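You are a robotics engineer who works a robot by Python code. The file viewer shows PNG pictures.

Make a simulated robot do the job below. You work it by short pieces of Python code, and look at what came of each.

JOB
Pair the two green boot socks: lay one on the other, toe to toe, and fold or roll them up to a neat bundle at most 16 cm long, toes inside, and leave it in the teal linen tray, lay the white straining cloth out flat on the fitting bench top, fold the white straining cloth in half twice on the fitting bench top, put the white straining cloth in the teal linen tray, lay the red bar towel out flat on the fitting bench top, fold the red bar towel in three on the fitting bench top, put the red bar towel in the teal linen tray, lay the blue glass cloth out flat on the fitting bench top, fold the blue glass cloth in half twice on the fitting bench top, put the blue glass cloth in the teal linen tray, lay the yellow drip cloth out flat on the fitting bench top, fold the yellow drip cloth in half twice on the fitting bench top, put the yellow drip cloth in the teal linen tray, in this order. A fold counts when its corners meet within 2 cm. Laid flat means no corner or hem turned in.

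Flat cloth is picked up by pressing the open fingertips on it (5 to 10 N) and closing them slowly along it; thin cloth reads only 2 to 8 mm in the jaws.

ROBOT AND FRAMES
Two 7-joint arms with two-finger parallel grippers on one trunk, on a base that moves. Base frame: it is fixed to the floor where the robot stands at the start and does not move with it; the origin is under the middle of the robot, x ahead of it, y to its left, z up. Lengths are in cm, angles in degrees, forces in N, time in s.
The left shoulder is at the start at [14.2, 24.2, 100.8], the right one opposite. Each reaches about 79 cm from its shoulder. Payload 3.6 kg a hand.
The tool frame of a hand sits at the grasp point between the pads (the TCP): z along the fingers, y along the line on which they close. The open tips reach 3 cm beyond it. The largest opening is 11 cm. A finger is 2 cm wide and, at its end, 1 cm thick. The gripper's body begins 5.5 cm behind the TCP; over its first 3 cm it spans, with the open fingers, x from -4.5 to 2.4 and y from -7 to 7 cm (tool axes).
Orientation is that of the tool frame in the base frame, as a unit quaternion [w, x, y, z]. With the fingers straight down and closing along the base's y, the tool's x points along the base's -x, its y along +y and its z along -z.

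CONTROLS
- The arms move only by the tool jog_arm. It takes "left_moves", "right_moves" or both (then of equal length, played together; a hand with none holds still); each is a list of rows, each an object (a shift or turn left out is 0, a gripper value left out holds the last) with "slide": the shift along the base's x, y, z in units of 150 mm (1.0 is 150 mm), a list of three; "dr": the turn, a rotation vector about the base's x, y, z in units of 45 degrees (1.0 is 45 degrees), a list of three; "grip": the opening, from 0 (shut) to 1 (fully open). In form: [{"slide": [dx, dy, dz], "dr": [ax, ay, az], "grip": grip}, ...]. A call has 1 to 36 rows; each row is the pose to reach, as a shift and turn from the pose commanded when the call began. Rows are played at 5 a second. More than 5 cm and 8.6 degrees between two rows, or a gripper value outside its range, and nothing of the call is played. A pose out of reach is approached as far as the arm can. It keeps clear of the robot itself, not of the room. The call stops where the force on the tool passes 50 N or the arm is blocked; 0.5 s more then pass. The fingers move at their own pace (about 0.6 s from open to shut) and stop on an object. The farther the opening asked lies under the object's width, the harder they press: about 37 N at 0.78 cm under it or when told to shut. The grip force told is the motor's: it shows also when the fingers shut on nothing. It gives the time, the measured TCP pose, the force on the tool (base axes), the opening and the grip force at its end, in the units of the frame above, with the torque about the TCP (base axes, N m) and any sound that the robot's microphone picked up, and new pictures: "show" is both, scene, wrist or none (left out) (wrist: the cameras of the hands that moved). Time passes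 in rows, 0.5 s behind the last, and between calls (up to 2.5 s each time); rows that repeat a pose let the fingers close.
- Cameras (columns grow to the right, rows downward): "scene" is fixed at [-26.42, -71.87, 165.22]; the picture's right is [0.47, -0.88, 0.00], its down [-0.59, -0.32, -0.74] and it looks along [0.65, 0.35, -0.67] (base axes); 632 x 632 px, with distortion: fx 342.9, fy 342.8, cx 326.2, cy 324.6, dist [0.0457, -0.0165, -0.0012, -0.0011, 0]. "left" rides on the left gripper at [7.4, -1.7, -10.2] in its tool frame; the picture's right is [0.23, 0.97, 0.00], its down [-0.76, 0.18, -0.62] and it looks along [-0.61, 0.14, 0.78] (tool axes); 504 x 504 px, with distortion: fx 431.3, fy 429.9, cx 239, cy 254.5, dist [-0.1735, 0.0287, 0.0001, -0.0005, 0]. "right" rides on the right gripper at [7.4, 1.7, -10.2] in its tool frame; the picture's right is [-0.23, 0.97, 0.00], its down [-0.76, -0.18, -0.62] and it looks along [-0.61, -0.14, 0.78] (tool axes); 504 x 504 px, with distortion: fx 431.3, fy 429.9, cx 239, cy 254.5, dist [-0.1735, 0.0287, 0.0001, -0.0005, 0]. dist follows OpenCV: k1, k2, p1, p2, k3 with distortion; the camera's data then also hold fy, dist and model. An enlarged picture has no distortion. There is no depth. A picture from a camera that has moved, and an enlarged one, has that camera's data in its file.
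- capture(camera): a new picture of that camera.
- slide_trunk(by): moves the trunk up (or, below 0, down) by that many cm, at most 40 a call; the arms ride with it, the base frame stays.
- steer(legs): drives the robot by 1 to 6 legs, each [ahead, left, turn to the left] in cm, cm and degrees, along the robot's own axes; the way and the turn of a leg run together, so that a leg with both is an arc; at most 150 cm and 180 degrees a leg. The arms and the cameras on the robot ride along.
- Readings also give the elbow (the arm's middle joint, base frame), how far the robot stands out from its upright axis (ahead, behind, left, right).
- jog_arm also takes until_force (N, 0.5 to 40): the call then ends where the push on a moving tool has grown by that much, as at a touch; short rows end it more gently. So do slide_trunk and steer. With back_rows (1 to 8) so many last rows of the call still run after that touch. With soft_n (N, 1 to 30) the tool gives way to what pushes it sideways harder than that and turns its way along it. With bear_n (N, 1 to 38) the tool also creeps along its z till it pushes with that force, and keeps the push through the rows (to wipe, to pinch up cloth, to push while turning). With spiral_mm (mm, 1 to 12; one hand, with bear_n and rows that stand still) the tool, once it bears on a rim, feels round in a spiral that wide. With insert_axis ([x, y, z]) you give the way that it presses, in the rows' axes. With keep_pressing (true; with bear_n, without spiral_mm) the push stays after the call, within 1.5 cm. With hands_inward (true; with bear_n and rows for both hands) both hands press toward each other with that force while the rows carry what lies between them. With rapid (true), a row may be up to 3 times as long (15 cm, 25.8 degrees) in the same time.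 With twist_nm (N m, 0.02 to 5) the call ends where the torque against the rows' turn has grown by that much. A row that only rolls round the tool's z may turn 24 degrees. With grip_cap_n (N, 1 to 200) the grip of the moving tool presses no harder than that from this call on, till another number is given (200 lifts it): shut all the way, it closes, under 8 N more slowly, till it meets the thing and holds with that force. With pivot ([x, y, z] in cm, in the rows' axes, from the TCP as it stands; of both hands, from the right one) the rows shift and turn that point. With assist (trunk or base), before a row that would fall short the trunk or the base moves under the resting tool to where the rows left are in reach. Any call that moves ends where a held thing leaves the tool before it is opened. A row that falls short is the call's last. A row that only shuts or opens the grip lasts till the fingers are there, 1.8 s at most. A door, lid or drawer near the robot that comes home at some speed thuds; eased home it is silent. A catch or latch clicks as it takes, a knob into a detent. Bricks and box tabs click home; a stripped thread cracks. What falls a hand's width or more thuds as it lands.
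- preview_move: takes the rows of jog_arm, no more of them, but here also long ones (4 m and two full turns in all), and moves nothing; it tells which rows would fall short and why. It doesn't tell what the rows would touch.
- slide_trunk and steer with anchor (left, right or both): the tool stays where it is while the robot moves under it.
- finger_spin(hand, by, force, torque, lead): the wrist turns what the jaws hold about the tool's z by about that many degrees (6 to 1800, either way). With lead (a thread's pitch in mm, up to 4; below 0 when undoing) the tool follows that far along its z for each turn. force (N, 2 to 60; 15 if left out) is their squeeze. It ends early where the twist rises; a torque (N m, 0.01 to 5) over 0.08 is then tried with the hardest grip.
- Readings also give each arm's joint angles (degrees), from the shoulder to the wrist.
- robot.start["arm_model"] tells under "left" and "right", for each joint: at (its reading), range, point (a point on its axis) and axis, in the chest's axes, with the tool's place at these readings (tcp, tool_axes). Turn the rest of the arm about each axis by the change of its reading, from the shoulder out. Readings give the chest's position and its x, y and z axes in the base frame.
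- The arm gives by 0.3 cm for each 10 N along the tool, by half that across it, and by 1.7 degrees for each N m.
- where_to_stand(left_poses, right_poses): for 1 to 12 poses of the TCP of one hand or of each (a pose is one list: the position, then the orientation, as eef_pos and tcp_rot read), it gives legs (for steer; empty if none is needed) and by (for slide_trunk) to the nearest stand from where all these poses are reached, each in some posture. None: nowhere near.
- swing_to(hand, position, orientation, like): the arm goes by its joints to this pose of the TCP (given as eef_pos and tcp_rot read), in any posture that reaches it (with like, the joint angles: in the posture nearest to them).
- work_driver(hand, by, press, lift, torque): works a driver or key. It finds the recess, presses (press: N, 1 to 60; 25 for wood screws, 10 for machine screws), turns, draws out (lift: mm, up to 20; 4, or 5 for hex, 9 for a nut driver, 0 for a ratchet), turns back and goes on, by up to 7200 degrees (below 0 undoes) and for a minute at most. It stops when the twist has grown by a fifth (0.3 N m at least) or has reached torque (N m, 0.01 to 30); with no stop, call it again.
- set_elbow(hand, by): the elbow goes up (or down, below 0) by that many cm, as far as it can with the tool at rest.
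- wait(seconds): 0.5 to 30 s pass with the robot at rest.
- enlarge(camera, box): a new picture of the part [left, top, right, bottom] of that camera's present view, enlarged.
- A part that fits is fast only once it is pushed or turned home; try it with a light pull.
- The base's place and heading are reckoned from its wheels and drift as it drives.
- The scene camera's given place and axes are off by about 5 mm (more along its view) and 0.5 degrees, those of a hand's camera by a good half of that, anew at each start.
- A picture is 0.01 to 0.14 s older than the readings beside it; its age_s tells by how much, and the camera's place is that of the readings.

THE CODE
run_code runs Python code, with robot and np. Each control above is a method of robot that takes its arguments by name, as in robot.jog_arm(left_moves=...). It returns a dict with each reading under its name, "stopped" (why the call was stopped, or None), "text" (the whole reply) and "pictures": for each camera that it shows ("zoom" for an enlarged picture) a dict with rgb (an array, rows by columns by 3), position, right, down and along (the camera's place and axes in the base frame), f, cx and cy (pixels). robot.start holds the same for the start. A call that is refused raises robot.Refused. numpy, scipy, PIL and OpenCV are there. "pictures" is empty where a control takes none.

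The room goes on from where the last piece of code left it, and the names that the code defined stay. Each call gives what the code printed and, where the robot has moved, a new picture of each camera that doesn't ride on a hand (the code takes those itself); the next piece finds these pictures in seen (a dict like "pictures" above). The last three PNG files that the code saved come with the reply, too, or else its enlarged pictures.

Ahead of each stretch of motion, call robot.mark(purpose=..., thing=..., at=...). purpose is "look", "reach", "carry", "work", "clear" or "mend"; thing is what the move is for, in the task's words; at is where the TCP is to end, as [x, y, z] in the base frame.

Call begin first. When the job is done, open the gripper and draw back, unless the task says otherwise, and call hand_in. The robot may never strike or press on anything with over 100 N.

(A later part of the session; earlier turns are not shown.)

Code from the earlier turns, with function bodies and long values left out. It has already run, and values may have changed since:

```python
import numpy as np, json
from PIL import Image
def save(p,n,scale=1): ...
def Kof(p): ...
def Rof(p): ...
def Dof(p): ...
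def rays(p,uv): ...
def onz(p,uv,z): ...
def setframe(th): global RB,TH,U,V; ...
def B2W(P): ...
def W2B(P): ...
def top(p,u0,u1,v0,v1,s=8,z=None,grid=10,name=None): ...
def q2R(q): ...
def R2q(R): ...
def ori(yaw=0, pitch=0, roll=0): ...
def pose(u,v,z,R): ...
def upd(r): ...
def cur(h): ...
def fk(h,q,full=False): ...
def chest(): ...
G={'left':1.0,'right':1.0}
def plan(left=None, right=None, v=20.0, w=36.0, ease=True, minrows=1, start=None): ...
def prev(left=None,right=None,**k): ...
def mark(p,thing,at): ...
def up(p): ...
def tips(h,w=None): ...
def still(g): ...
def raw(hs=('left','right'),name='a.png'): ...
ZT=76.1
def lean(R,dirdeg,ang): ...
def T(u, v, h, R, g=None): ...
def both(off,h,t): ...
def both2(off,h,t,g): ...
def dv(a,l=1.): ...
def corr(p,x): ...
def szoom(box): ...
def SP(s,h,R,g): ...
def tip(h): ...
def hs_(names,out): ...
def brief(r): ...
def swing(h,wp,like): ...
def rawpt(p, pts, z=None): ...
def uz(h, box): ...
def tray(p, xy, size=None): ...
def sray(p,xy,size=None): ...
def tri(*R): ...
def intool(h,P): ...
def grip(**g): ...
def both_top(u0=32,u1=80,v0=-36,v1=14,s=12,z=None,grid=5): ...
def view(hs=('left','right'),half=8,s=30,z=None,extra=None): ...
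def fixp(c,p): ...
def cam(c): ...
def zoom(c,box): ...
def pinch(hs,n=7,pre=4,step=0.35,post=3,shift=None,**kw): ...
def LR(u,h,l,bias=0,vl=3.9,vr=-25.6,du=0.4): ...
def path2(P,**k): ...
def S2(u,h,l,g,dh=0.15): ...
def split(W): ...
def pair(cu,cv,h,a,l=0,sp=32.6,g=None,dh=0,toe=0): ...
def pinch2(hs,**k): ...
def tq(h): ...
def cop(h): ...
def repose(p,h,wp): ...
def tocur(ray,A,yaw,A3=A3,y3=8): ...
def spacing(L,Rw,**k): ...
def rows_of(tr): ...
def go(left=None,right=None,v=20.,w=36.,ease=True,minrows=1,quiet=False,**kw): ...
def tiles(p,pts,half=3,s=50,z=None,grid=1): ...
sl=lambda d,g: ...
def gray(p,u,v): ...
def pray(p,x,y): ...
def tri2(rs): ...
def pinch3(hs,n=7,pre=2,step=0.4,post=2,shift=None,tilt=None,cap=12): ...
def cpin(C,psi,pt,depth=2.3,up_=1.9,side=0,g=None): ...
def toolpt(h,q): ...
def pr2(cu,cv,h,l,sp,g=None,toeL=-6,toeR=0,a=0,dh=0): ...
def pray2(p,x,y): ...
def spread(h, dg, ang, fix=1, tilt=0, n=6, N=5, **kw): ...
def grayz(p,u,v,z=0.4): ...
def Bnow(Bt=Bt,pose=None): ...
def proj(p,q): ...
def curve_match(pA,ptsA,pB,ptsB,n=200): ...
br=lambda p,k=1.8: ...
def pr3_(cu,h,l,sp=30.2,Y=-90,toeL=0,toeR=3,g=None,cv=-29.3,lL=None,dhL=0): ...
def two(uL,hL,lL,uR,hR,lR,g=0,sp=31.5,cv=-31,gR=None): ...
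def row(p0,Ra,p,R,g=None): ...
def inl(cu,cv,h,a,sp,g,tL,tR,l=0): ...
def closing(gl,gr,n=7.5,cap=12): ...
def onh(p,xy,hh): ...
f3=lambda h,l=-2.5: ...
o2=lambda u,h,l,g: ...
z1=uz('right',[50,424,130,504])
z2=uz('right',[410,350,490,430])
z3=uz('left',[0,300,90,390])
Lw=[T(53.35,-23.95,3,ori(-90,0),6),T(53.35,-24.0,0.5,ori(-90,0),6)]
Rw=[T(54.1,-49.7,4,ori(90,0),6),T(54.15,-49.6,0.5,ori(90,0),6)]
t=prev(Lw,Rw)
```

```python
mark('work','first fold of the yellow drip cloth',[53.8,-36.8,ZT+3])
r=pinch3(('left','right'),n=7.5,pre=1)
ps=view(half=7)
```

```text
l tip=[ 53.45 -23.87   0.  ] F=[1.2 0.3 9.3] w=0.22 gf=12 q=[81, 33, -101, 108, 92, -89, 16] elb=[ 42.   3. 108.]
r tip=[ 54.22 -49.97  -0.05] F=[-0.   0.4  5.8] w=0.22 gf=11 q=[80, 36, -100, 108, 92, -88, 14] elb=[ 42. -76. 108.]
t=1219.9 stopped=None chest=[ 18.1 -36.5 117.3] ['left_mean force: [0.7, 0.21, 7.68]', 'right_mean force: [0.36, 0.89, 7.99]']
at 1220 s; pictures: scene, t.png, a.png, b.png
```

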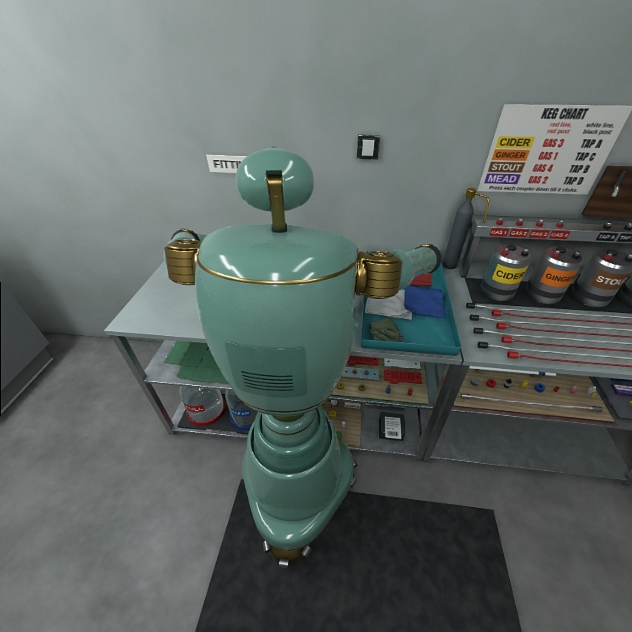

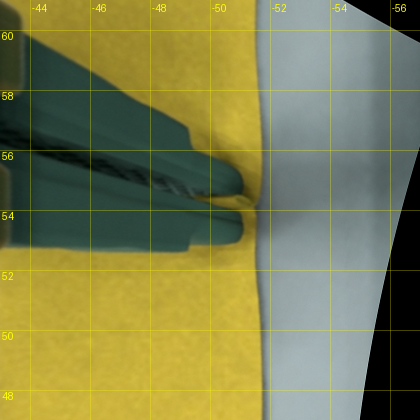

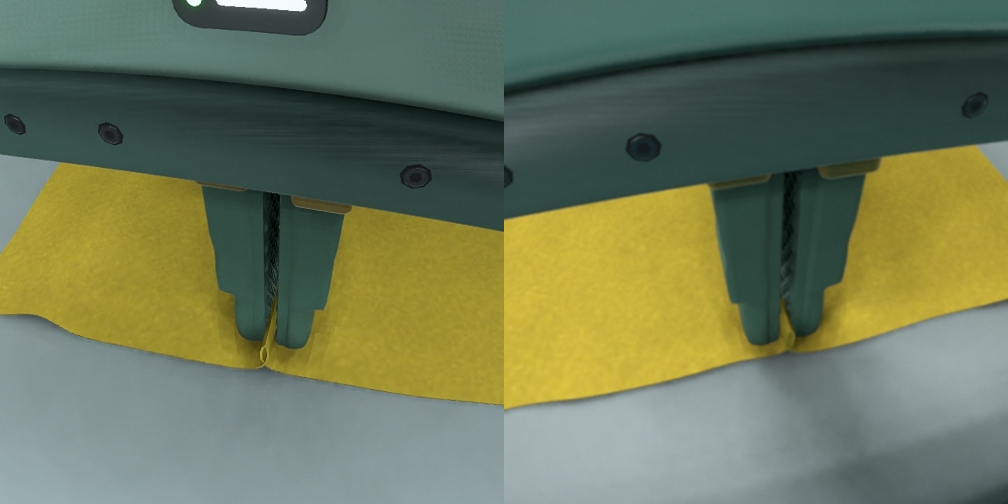

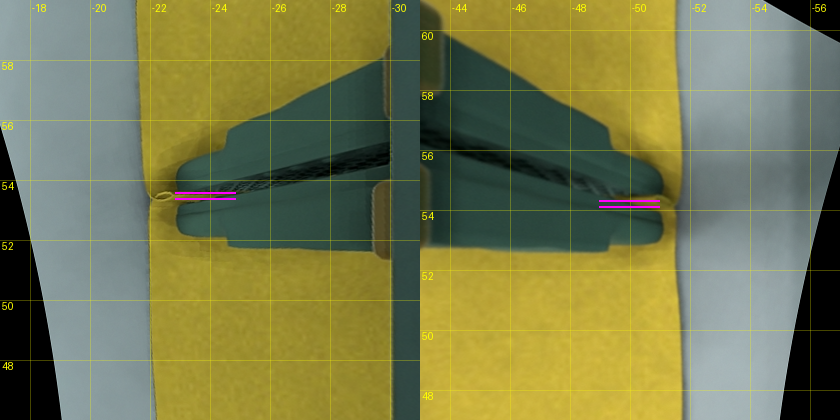

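```python
cv_=-36.8;sp_=25.9
W=[two(53.45,2,0,54.2,2,0,0,26.0,-36.9),pair(53.3,cv_,9,0,-2,sp_,0),pair(51,cv_,16.5,0,-7,sp_,0),pair(44,cv_,17,0,-15,sp_,0)]
Lw,Rw=split(W);t=prev(Lw,Rw)
if 'every' in t:
    mark('work','first fold of the yellow drip cloth',[58,cv_,ZT+4])
    r=go(Lw,Rw,v=12)
    ps={h:cam(h) for h in('left','right')};Image.fromarray(np.hstack([up(ps[h]) for h in ps])).save('a.png')
    zl=uz('left',[130,320,310,500]);zr=uz('right',[240,320,420,500])
    Image.fromarray(np.hstack([up(zl),up(zr)])).save('b.png')
```

```text
8 rows: every row is in reach
l tip=[ 43.97 -23.9   16.72] F=[ 0.4 -0.3 -0.9] w=0.22 gf=12 q=[105, 37, -100, 127, 134, -100, 28] elb=[ 43.   4. 119.]
r tip=[ 44.02 -49.75  16.75] F=[ 0.7  0.3 -0.6] w=0.22 gf=11 q=[104, 40, -99, 128, 134, -100, 28] elb=[ 42. -78. 119.]
t=1223.3 stopped=None chest=[ 18.3 -36.4 117.2] []
at 1224 s; pictures: scene, a.png, b.png
```

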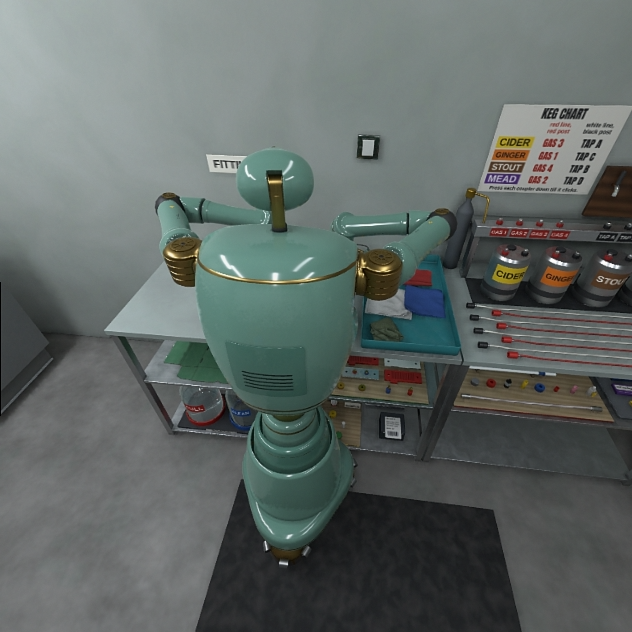

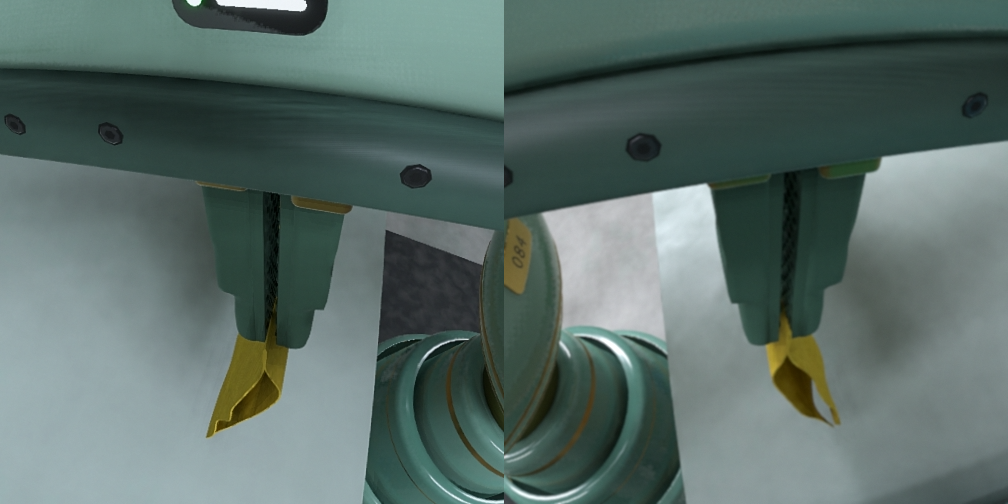

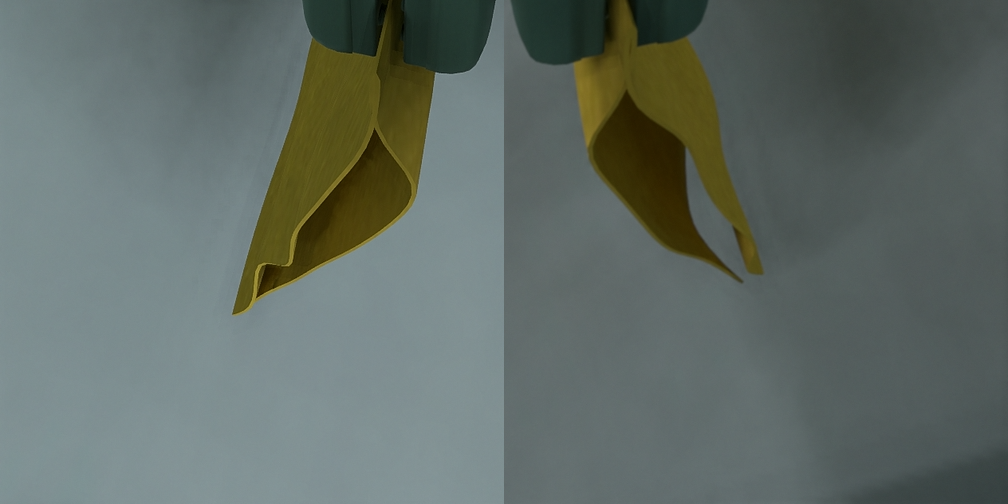

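```python
for l in(-25,-29,-33):
    P=[(34.5,16,l+2),(30.1,14.2,l),(30,8.6,l),(36,6,l),(46,3.5,-21),(58,1,-18)]
    W=[pair(u,cv_,h,0,l_,sp_,0) for u,h,l_ in P]
    Lw,Rw=split(W);t=prev(Lw,Rw,v=13)
    if 'every' in t:break
if 'every' in t:
    r=go(Lw,Rw,v=13)
    ps=both_top(34,70,-58,-14,s=11)
```

```text
20 rows: left hand would fall short: row 6, 7 (row 6: the arm would meet the robot's body; short by 0.9 cm and 0.0 degrees; another posture of the arm reaches the last pose; with assist the robot looks for a place from which the rows are in reach)
20 rows: every row is in reach
l tip=[ 57.89 -23.74   0.93] F=[ 0.3 -0.   0.3] w=0.22 gf=12 q=[84, 23, -99, 79, 123, -99, -5] elb=[ 45.  -2. 109.]
r tip=[ 57.78 -49.67   1.  ] F=[ 0.3  0.4 -0.2] w=0.22 gf=11 q=[84, 26, -99, 82, 122, -97, -5] elb=[ 45. -72. 109.]
t=1228.6 stopped=None chest=[ 18.3 -36.4 117.2] []
at 1229 s; pictures: scene, t2.png, a.png, b.png
```

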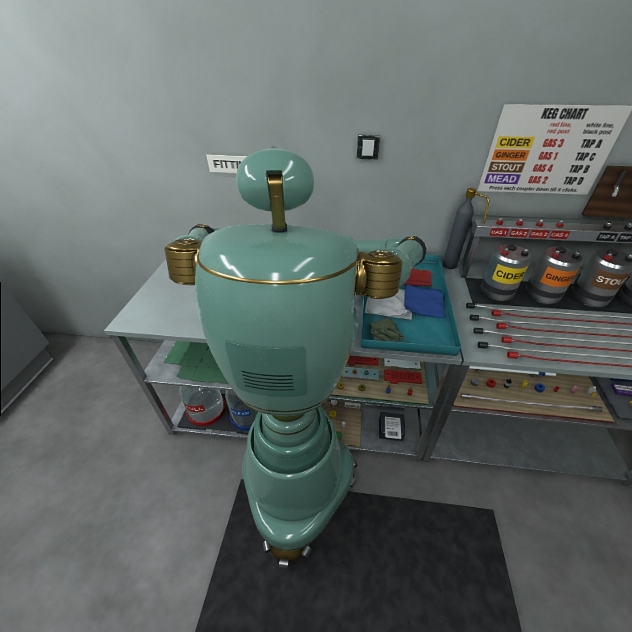

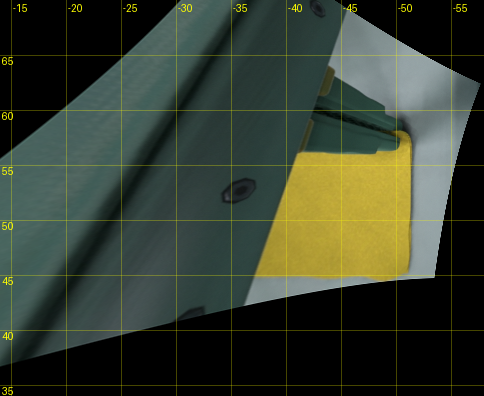

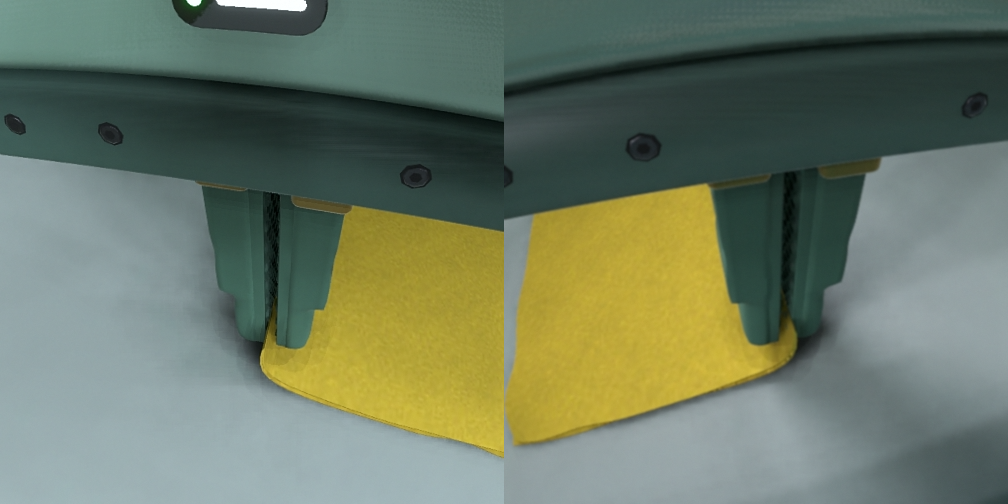

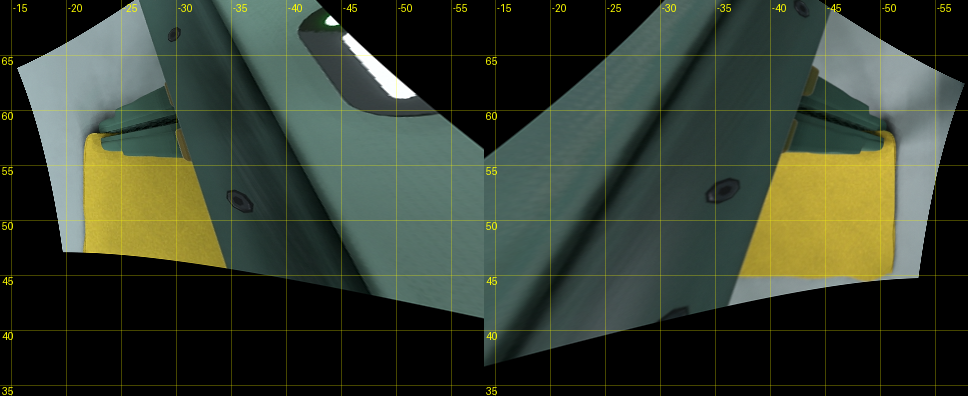

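```python
mark('clear','yellow drip cloth after the first fold',[55,cv_,ZT+16])
W=[pair(59.3,cv_,1.2,0,-11,sp_,3.4),pair(61.2,cv_,1.6,0,-5,sp_,4)]
Lw,Rw=split(W);r=go(Lw,Rw,v=5,minrows=6,quiet=True)
W=[pair(61,cv_,5,0,-4,sp_,4.5),pair(54,cv_,13,0,-4,sp_+1,6)]
Lw,Rw=split(W);r=go(Lw,Rw,v=16)
ps=both_top(36,68,-56,-16,s=12)
```

```text
l tip=[ 53.58 -23.23  13.03] F=[-0.6  0.8 -0.1] w=6.02 gf=0 q=[99, 36, -98, 115, 118, -99, 19] elb=[ 43.   4. 116.]
r tip=[ 54.   -50.17  13.22] F=[ 0.2 -0.7 -0.4] w=6.03 gf=0 q=[100, 38, -99, 116, 119, -99, 18] elb=[ 43. -77. 116.]
t=1232.7 stopped=None chest=[ 18.3 -36.4 117.2] []
at 1233 s; pictures: scene, t2.png, a.png, b.png
```

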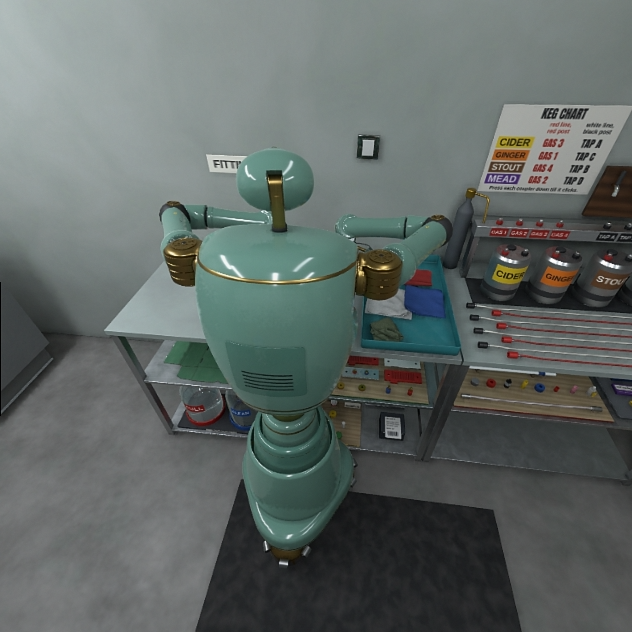

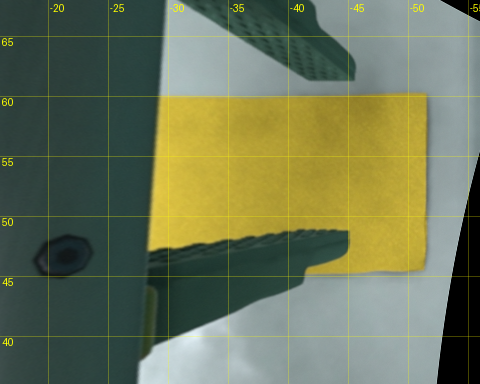

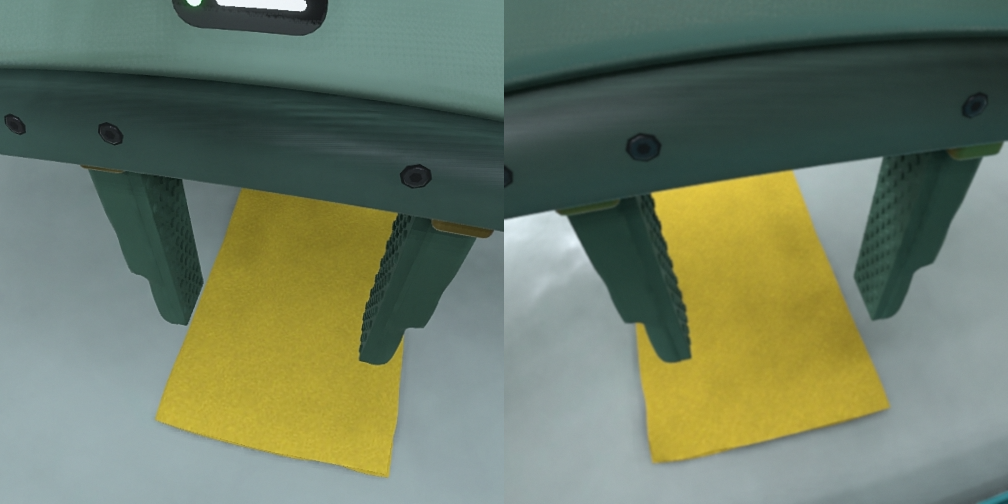

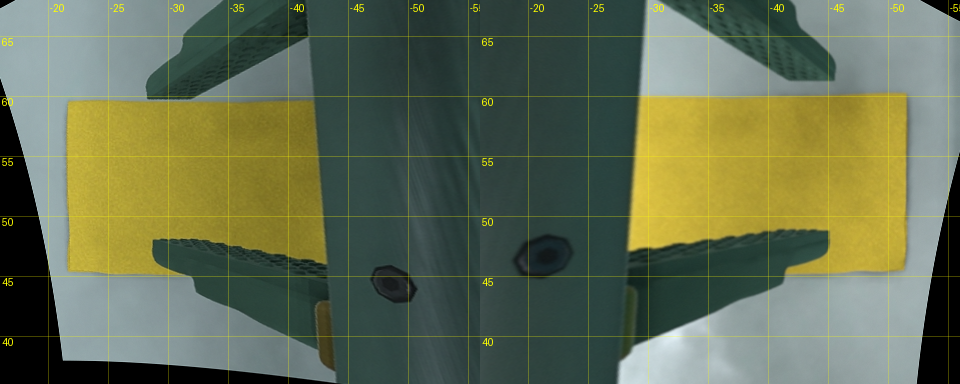

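```python
z1=uz('left',[345,420,425,500]);z2=uz('right',[115,410,195,490]);z3=uz('left',[125,380,205,460]);z4=uz('right',[330,360,410,440])
Image.fromarray(np.vstack([np.hstack([up(z1),up(z2)]),np.hstack([up(z3),up(z4)])])).save('a.png')
```

```text
at 1233 s; pictures: a.png
```

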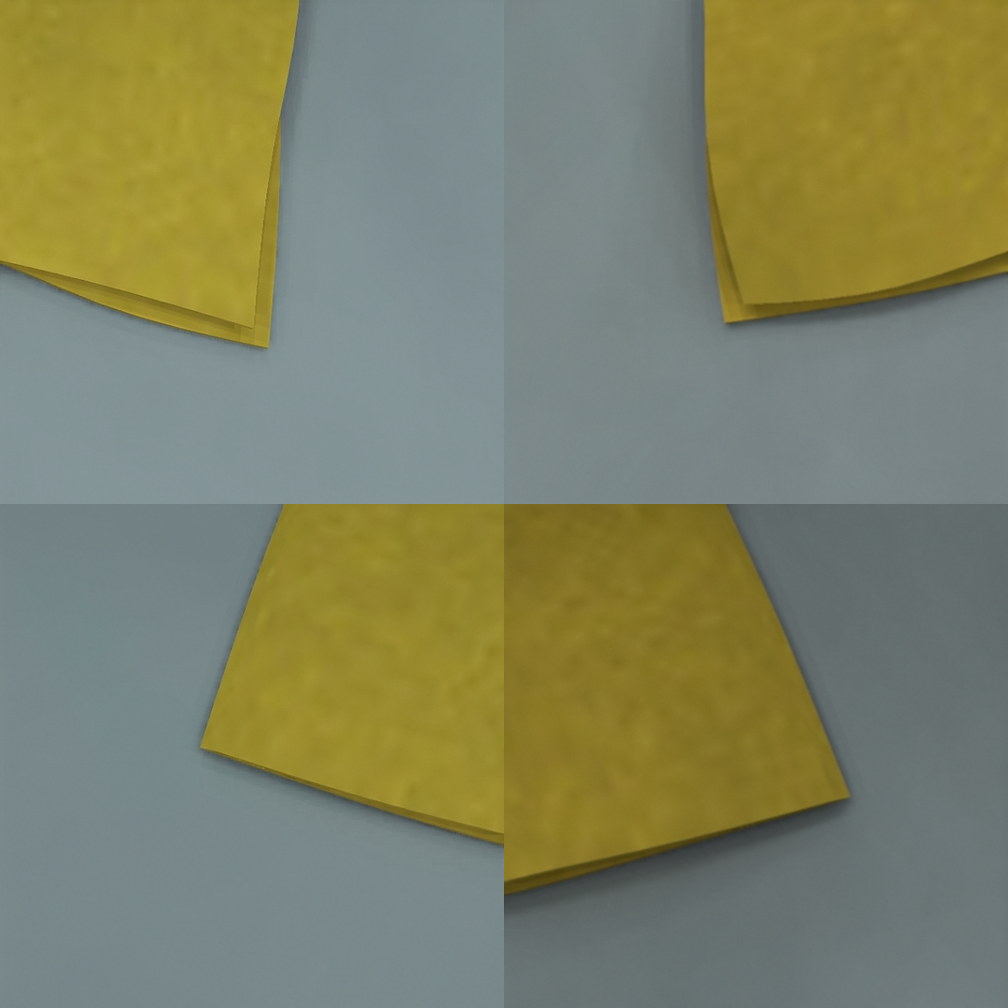

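```python
for nm,p,xy in(('NL',z1,(268,347)),('NR',z2,(724-504,322)),('FL',z3,(200,748-504)),('FR',z4,(850-504,798-504))):print(nm,onh(p,xy,0.15).round(2))
cu_,cv_,sp_=52.5,-36.85,11.3
W=[inl(53.5,-36.8,10,35,21,6,2,3),inl(53,-36.8,7,68,14,6,5,7),inl(cu_,cv_,4,90,sp_,6,5,9)]
Lw,Rw=split(W);t=prev(Lw,Rw)
W2=W+[inl(cu_,cv_,0.3,90,sp_,6,5,9),inl(cu_+0.5,cv_,5,88,sp_,0,5,9),inl(56,cv_,14.5,60,sp_,0,6,8),inl(54,cv_,16,0,sp_,0,7,7,-5)]
t2=prev(*split(W2))
```

```text
NL [ 45.44 -21.64   0.15]
NR [ 45.5  -51.36   0.15]
FL [ 59.55 -21.65   0.15]
FR [ 60.19 -51.58   0.15]
14 rows: every row is in reach
28 rows: every row is in reach
at 1233 s; pictures: scene
```

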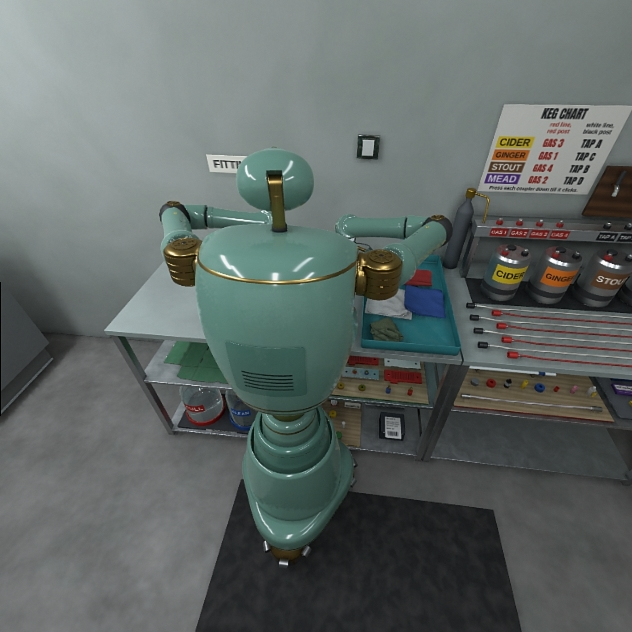

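```python
mark('reach','middle of the yellow strip for the second fold',[52.5,cv_,ZT+3])
r=go(Lw,Rw,v=16)
ps=both_top(40,66,-56,-17,s=12)
```

```text
l tip=[ 46.99 -36.92   4.17] F=[-0.5 -0.5 -0.1] w=6.02 gf=0 q=[95, 7, -113, 112, 96, -86, 134] elb=[ 47. -11. 114.]
r tip=[ 58.04 -36.97   3.68] F=[-0.5 -0.4  0.2] w=6.03 gf=0 q=[79, 10, -88, 80, 111, -106, -76] elb=[ 46. -63. 106.]
t=1236.7 stopped=None chest=[ 18.3 -36.4 117.2] []
at 1237 s; pictures: scene, t2.png, a.png, b.png
```

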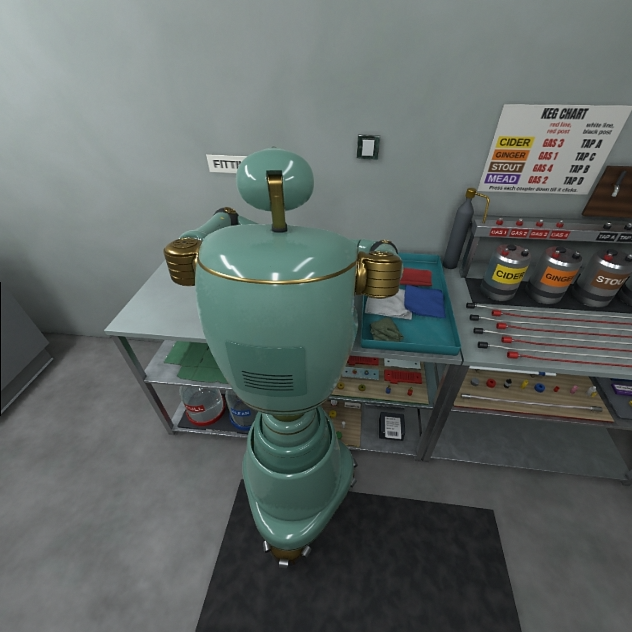

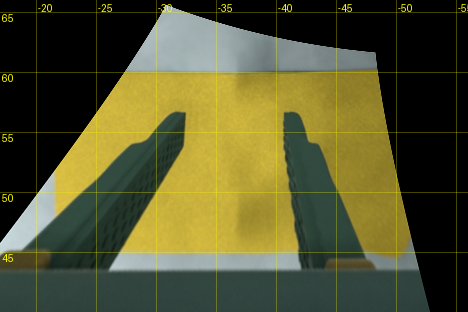

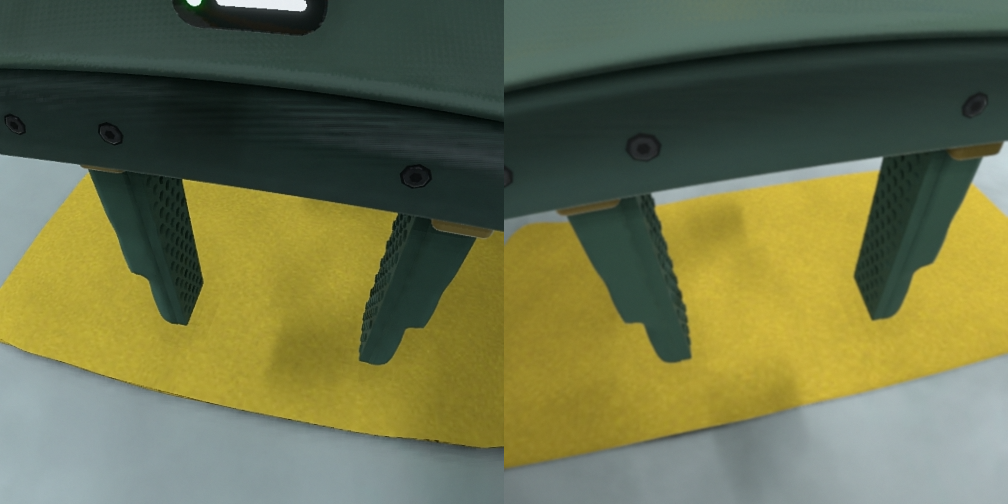

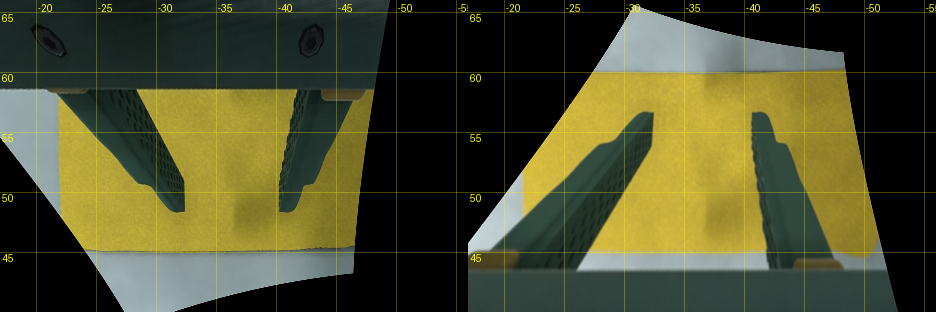

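```python
cu_,sp_=52.55,11.55
W=[inl(cu_,cv_,0.7,90,sp_,6,5,9)]
r=go(*split(W),v=8)
r=upd(robot.jog_arm(left_moves=[still(G['left'])]*5,right_moves=[still(G['right'])]*5,bear_n=7));brief(r);print(cop('left'),cop('right'))
ps=view(half=7)
```

```text
l tip=[ 46.85 -36.94   0.56] F=[ 0.3 -0.1  0. ] w=6.02 gf=0 q=[90, 7, -116, 109, 89, -84, 134] elb=[ 47. -11. 111.]
r tip=[ 58.29 -36.93   0.67] F=[-0.9  0.6 -0.7] w=6.03 gf=0 q=[76, 9, -87, 75, 107, -104, -81] elb=[ 45. -62. 104.]
t=1238.1 stopped=None chest=[ 18.3 -36.4 117.2] []
l tip=[ 46.64 -37.04   0.13] F=[-0.8 -1.2  8.3] w=6.02 gf=0 q=[90, 7, -116, 109, 88, -84, 134] elb=[ 47. -11. 111.]
r tip=[ 58.27 -36.96   0.15] F=[-2.3  0.3  9.6] w=6.03 gf=0 q=[75, 9, -88, 74, 106, -103, -81] elb=[ 46. -62. 104.]
t=1239.4 stopped=None chest=[ 18.1 -36.6 117.3] ['left_mean force: [0.28, -0.18, 4.24]', 'right_mean force: [-0.12, -0.25, 3.78]']
(1.53, 8.3) (1.16, 9.1)
at 1239 s; pictures: scene, t.png, a.png, b.png
```

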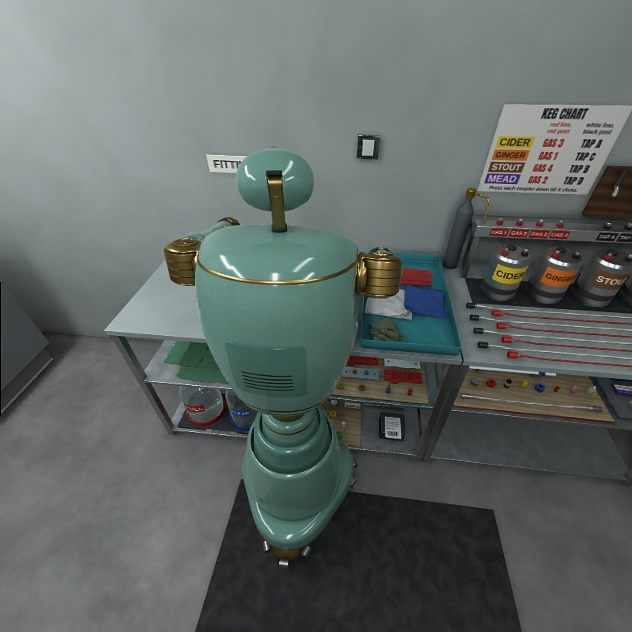

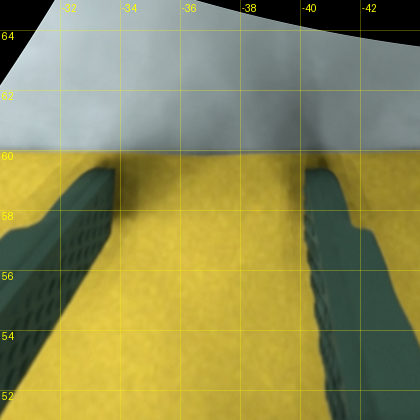

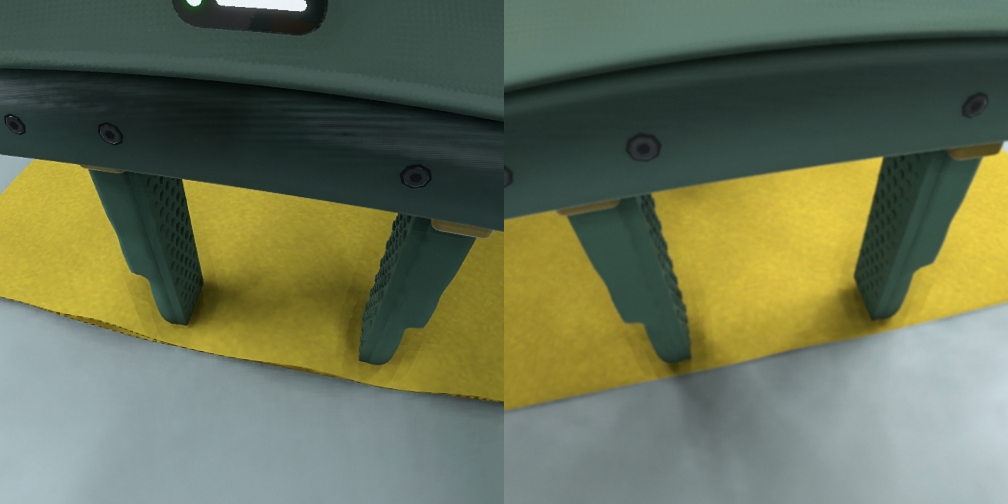

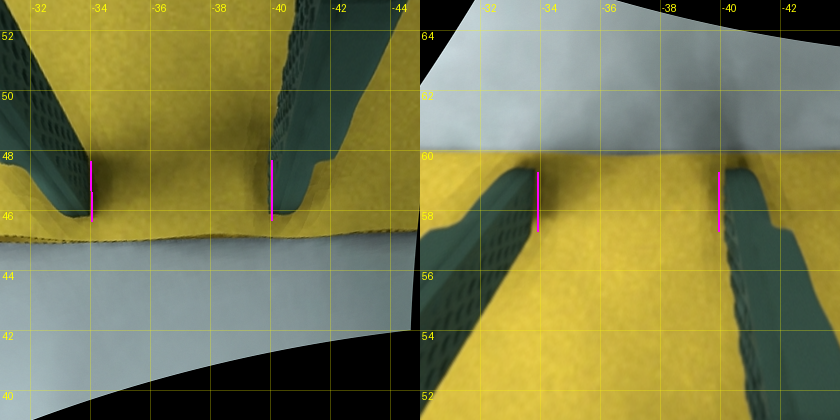

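```python
mark('work','second fold of the yellow drip cloth',[52.5,-37,ZT+3])
gr=[5.6,5.2,4.8,4.4,4.0,3.6,3.2,2.8,2.4,2.0]
gl=[6.0,6.0,6.0,6.0,6.0,6.0,5.6,5.2,4.8,4.4]
r=closing(gl,gr,n=7.5)
ps=view(half=7)
```

```text
l tip=[ 46.72 -36.9    0.09] F=[1.6 0.8 6.9] w=4.34 gf=1 q=[90, 7, -116, 109, 88, -84, 134] elb=[ 47. -11. 111.]
r tip=[ 58.45 -36.92   0.06] F=[ 0.3 -0.   6.7] w=1.99 gf=0 q=[75, 9, -87, 75, 106, -103, -81] elb=[ 45. -62. 104.]
t=1247.7 stopped=None chest=[ 18.2 -36.6 117.2] []
at 1248 s; pictures: scene, t.png, a.png, b.png
```

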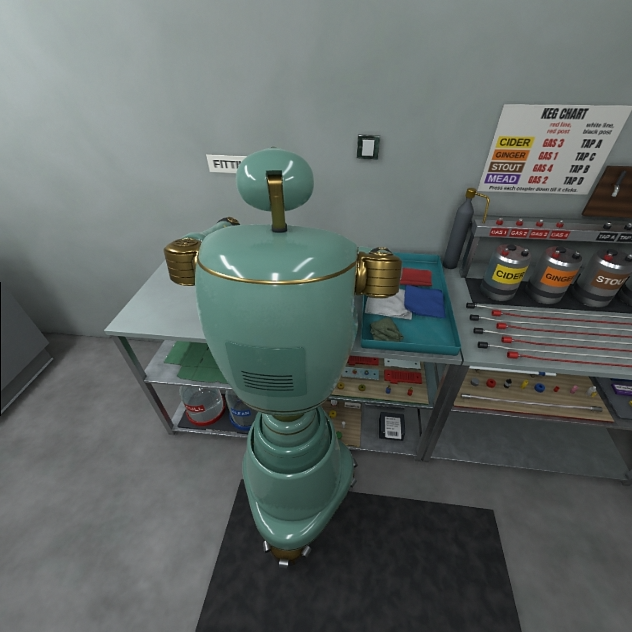

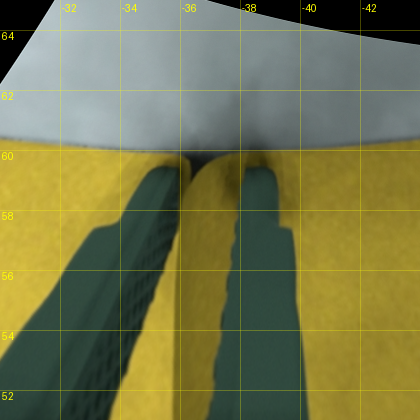

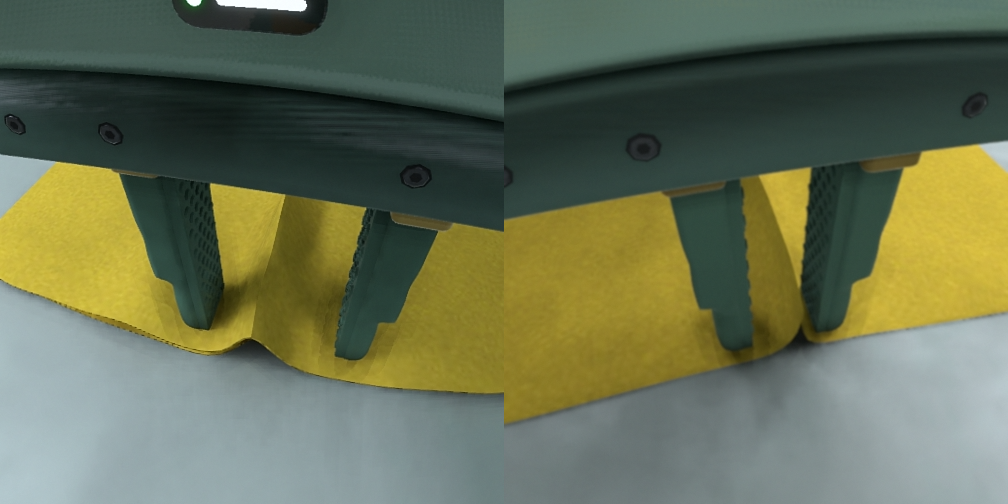

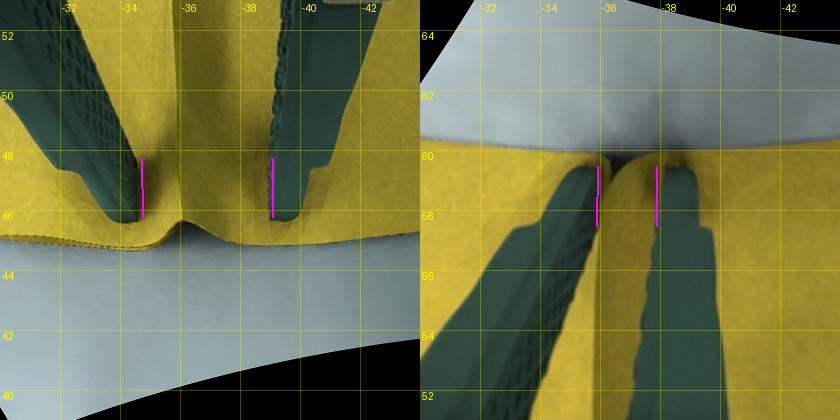

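```python
gl=[4.0,3.6,3.2,2.8,2.4,2.0,1.6,1.2,0.8,0.4,0,0,0]
gr=[1.6,1.2,0.8,0.4,0,0,0,0,0,0,0,0,0]
r=closing(gl,gr,n=7.5)
ps=view(half=7)
zl=uz('left',[205,290,325,410]);zr=uz('right',[225,280,345,400])
Image.fromarray(np.hstack([up(zl),up(zr)])).save('c.png')
```

```text
l tip=[ 46.66 -36.93   0.1 ] F=[1.5 1.6 7.7] w=0.37 gf=12 q=[90, 6, -116, 109, 88, -84, 134] elb=[ 47. -11. 110.]
r tip=[ 58.55 -36.92   0.2 ] F=[-2.6  0.2  7. ] w=0.34 gf=14 q=[75, 9, -87, 74, 106, -103, -81] elb=[ 45. -62. 104.]
t=1256.2 stopped=None chest=[ 18.2 -36.5 117.2] []
at 1256 s; pictures: scene, a.png, b.png, c.png
```

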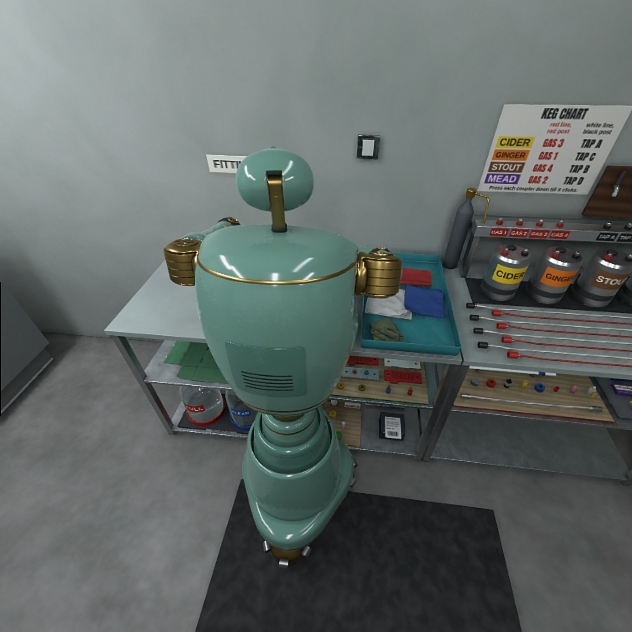

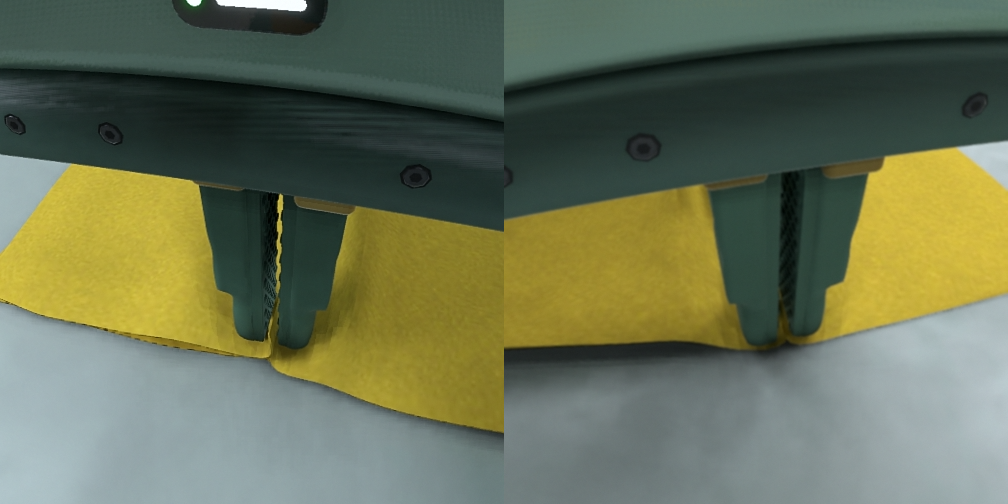

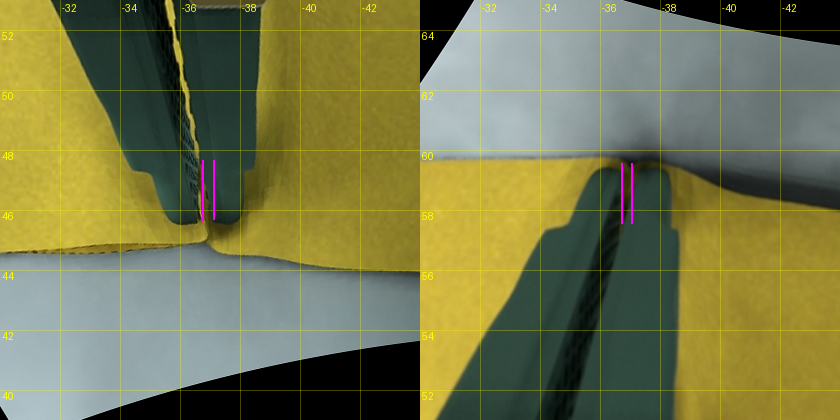

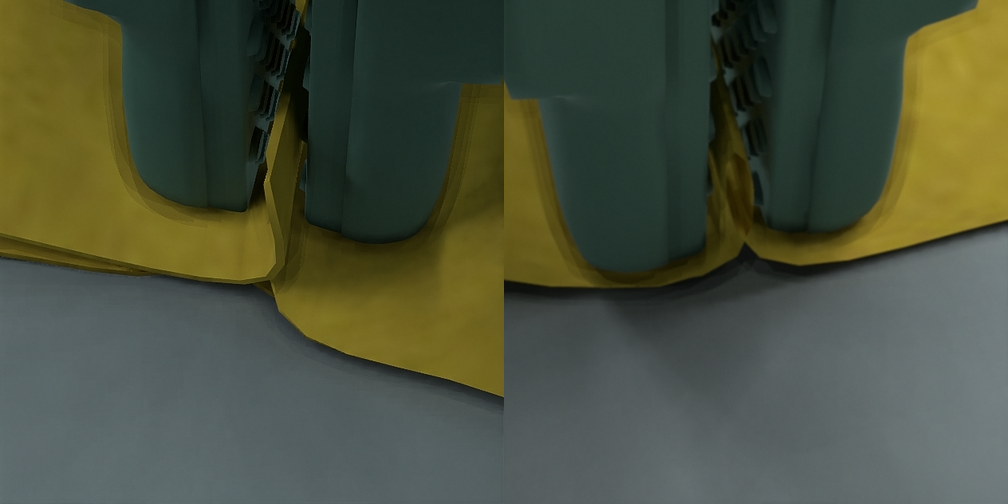

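```python
sp_=11.75;cv_=-36.9
for cand in([(52.7,2.5,90,5,9,0),(54,8,88,5,9,0),(56.5,14,75,5,9,0),(56,16.5,40,6,8,-2),(50,16.5,0,7,7,-10)],
            [(52.7,2.5,90,5,9,0),(54,7.5,86,5,9,0),(56.5,14,62,6,8,0),(55,16.5,30,6,8,-2),(50,16.5,0,7,7,-10)]):
    W=[inl(u,cv_,h,a,sp_,0,tl,tr,l) for u,h,a,tl,tr,l in cand]
    Lw,Rw=split(W);t=prev(Lw,Rw,v=12)
    if 'every' in t:break
if 'every' in t:
    mark('work','second fold of the yellow drip cloth',[56,cv_,ZT+4])
    r=go(Lw,Rw,v=12)
    ps={h:cam(h) for h in('left','right')};Image.fromarray(np.hstack([up(ps[h]) for h in ps])).save('a.png')
    zl=uz('left',[130,300,330,500]);zr=uz('right',[220,300,420,500])
    Image.fromarray(np.hstack([up(zl),up(zr)])).save('b.png')
```

```text
18 rows: every row is in reach
l tip=[ 50.09 -31.01  16.35] F=[-0.5 -0.8  0.1] w=0.25 gf=12 q=[96, 28, -89, 114, 127, -102, 27] elb=[ 45.  -0. 115.]
r tip=[ 49.8  -42.78  16.19] F=[ 0.2  1.  -0.3] w=0.32 gf=13 q=[104, 31, -98, 116, 127, -92, 22] elb=[ 45. -74. 118.]
t=1260.3 stopped=None chest=[ 18.3 -36.5 117. ] []
at 1261 s; pictures: scene, a.png, b.png
```

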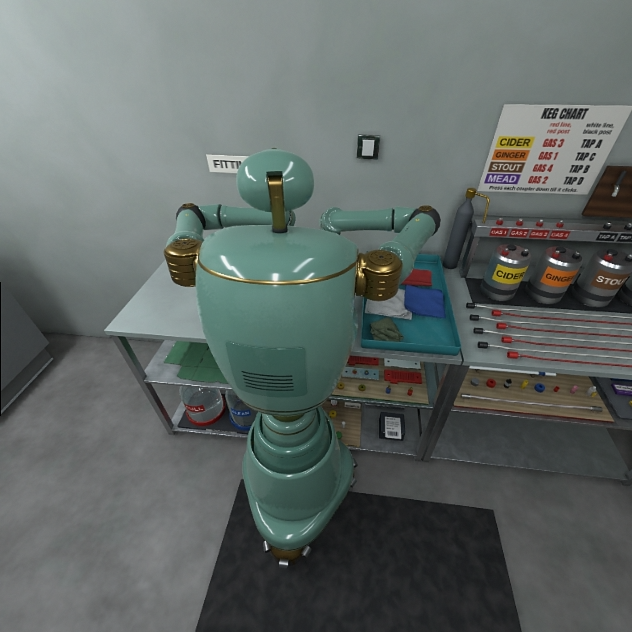

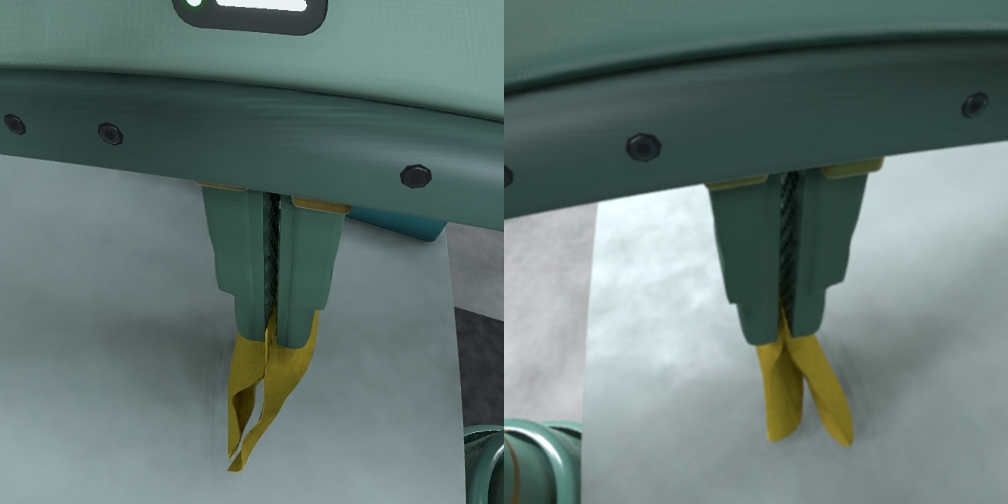

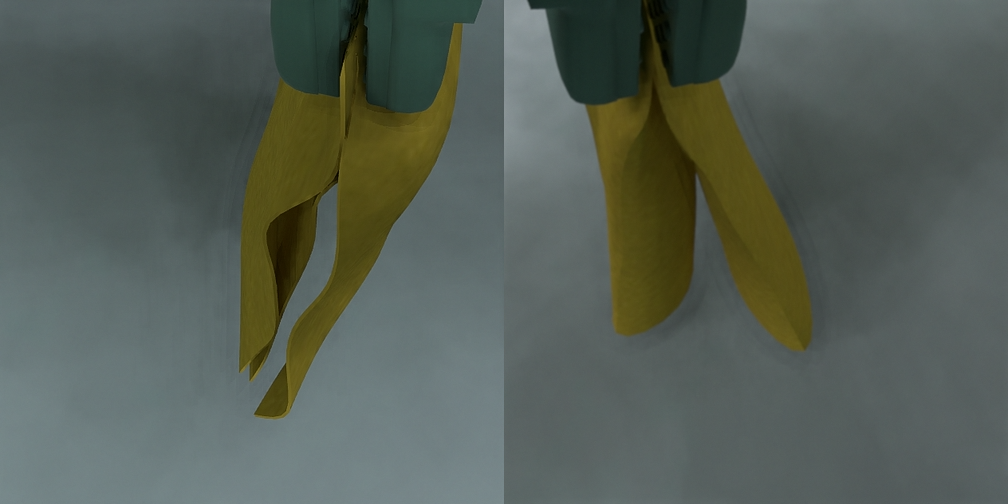

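```python
for nm,xy in(('far outer',(241,372)),('far inner',(251,380)),('near outer',(255,414))):
    print(nm,[onh(zl,xy,h).round(2) for h in(2.5,3.5,4.5)])
for nm,xy in(('near crease',(630-504,336)),('far crease',(805-504,350))):
    print(nm,[onh(zr,xy,h).round(2) for h in(2.5,3.5,4.5)])
z1=uz('left',[205,385,295,475]);z2=uz('left',[220,320,310,410]);z3=uz('right',[240,350,340,450])
Image.fromarray(np.hstack([up(z1),up(z2),up(z3)])).save('a.png')
```

```text
far outer [array([ 49.86, -30.17,   2.5 ]), array([ 49.9 , -29.86,   3.5 ]), array([ 49.94, -29.55,   4.5 ])]
far inner [array([ 49.57, -30.06,   2.5 ]), array([ 49.62, -29.76,   3.5 ]), array([ 49.66, -29.46,   4.5 ])]
near outer [array([ 49.25, -29.36,   2.5 ]), array([ 49.31, -29.08,   3.5 ]), array([ 49.37, -28.8 ,   4.5 ])]
near crease [array([ 46.89, -42.27,   2.5 ]), array([ 47.01, -42.64,   3.5 ]), array([ 47.12, -43.  ,   4.5 ])]
far crease [array([ 51.09, -43.9 ,   2.5 ]), array([ 51.05, -44.2 ,   3.5 ]), array([ 51.01, -44.51,   4.5 ])]
at 1261 s; pictures: a.png
```

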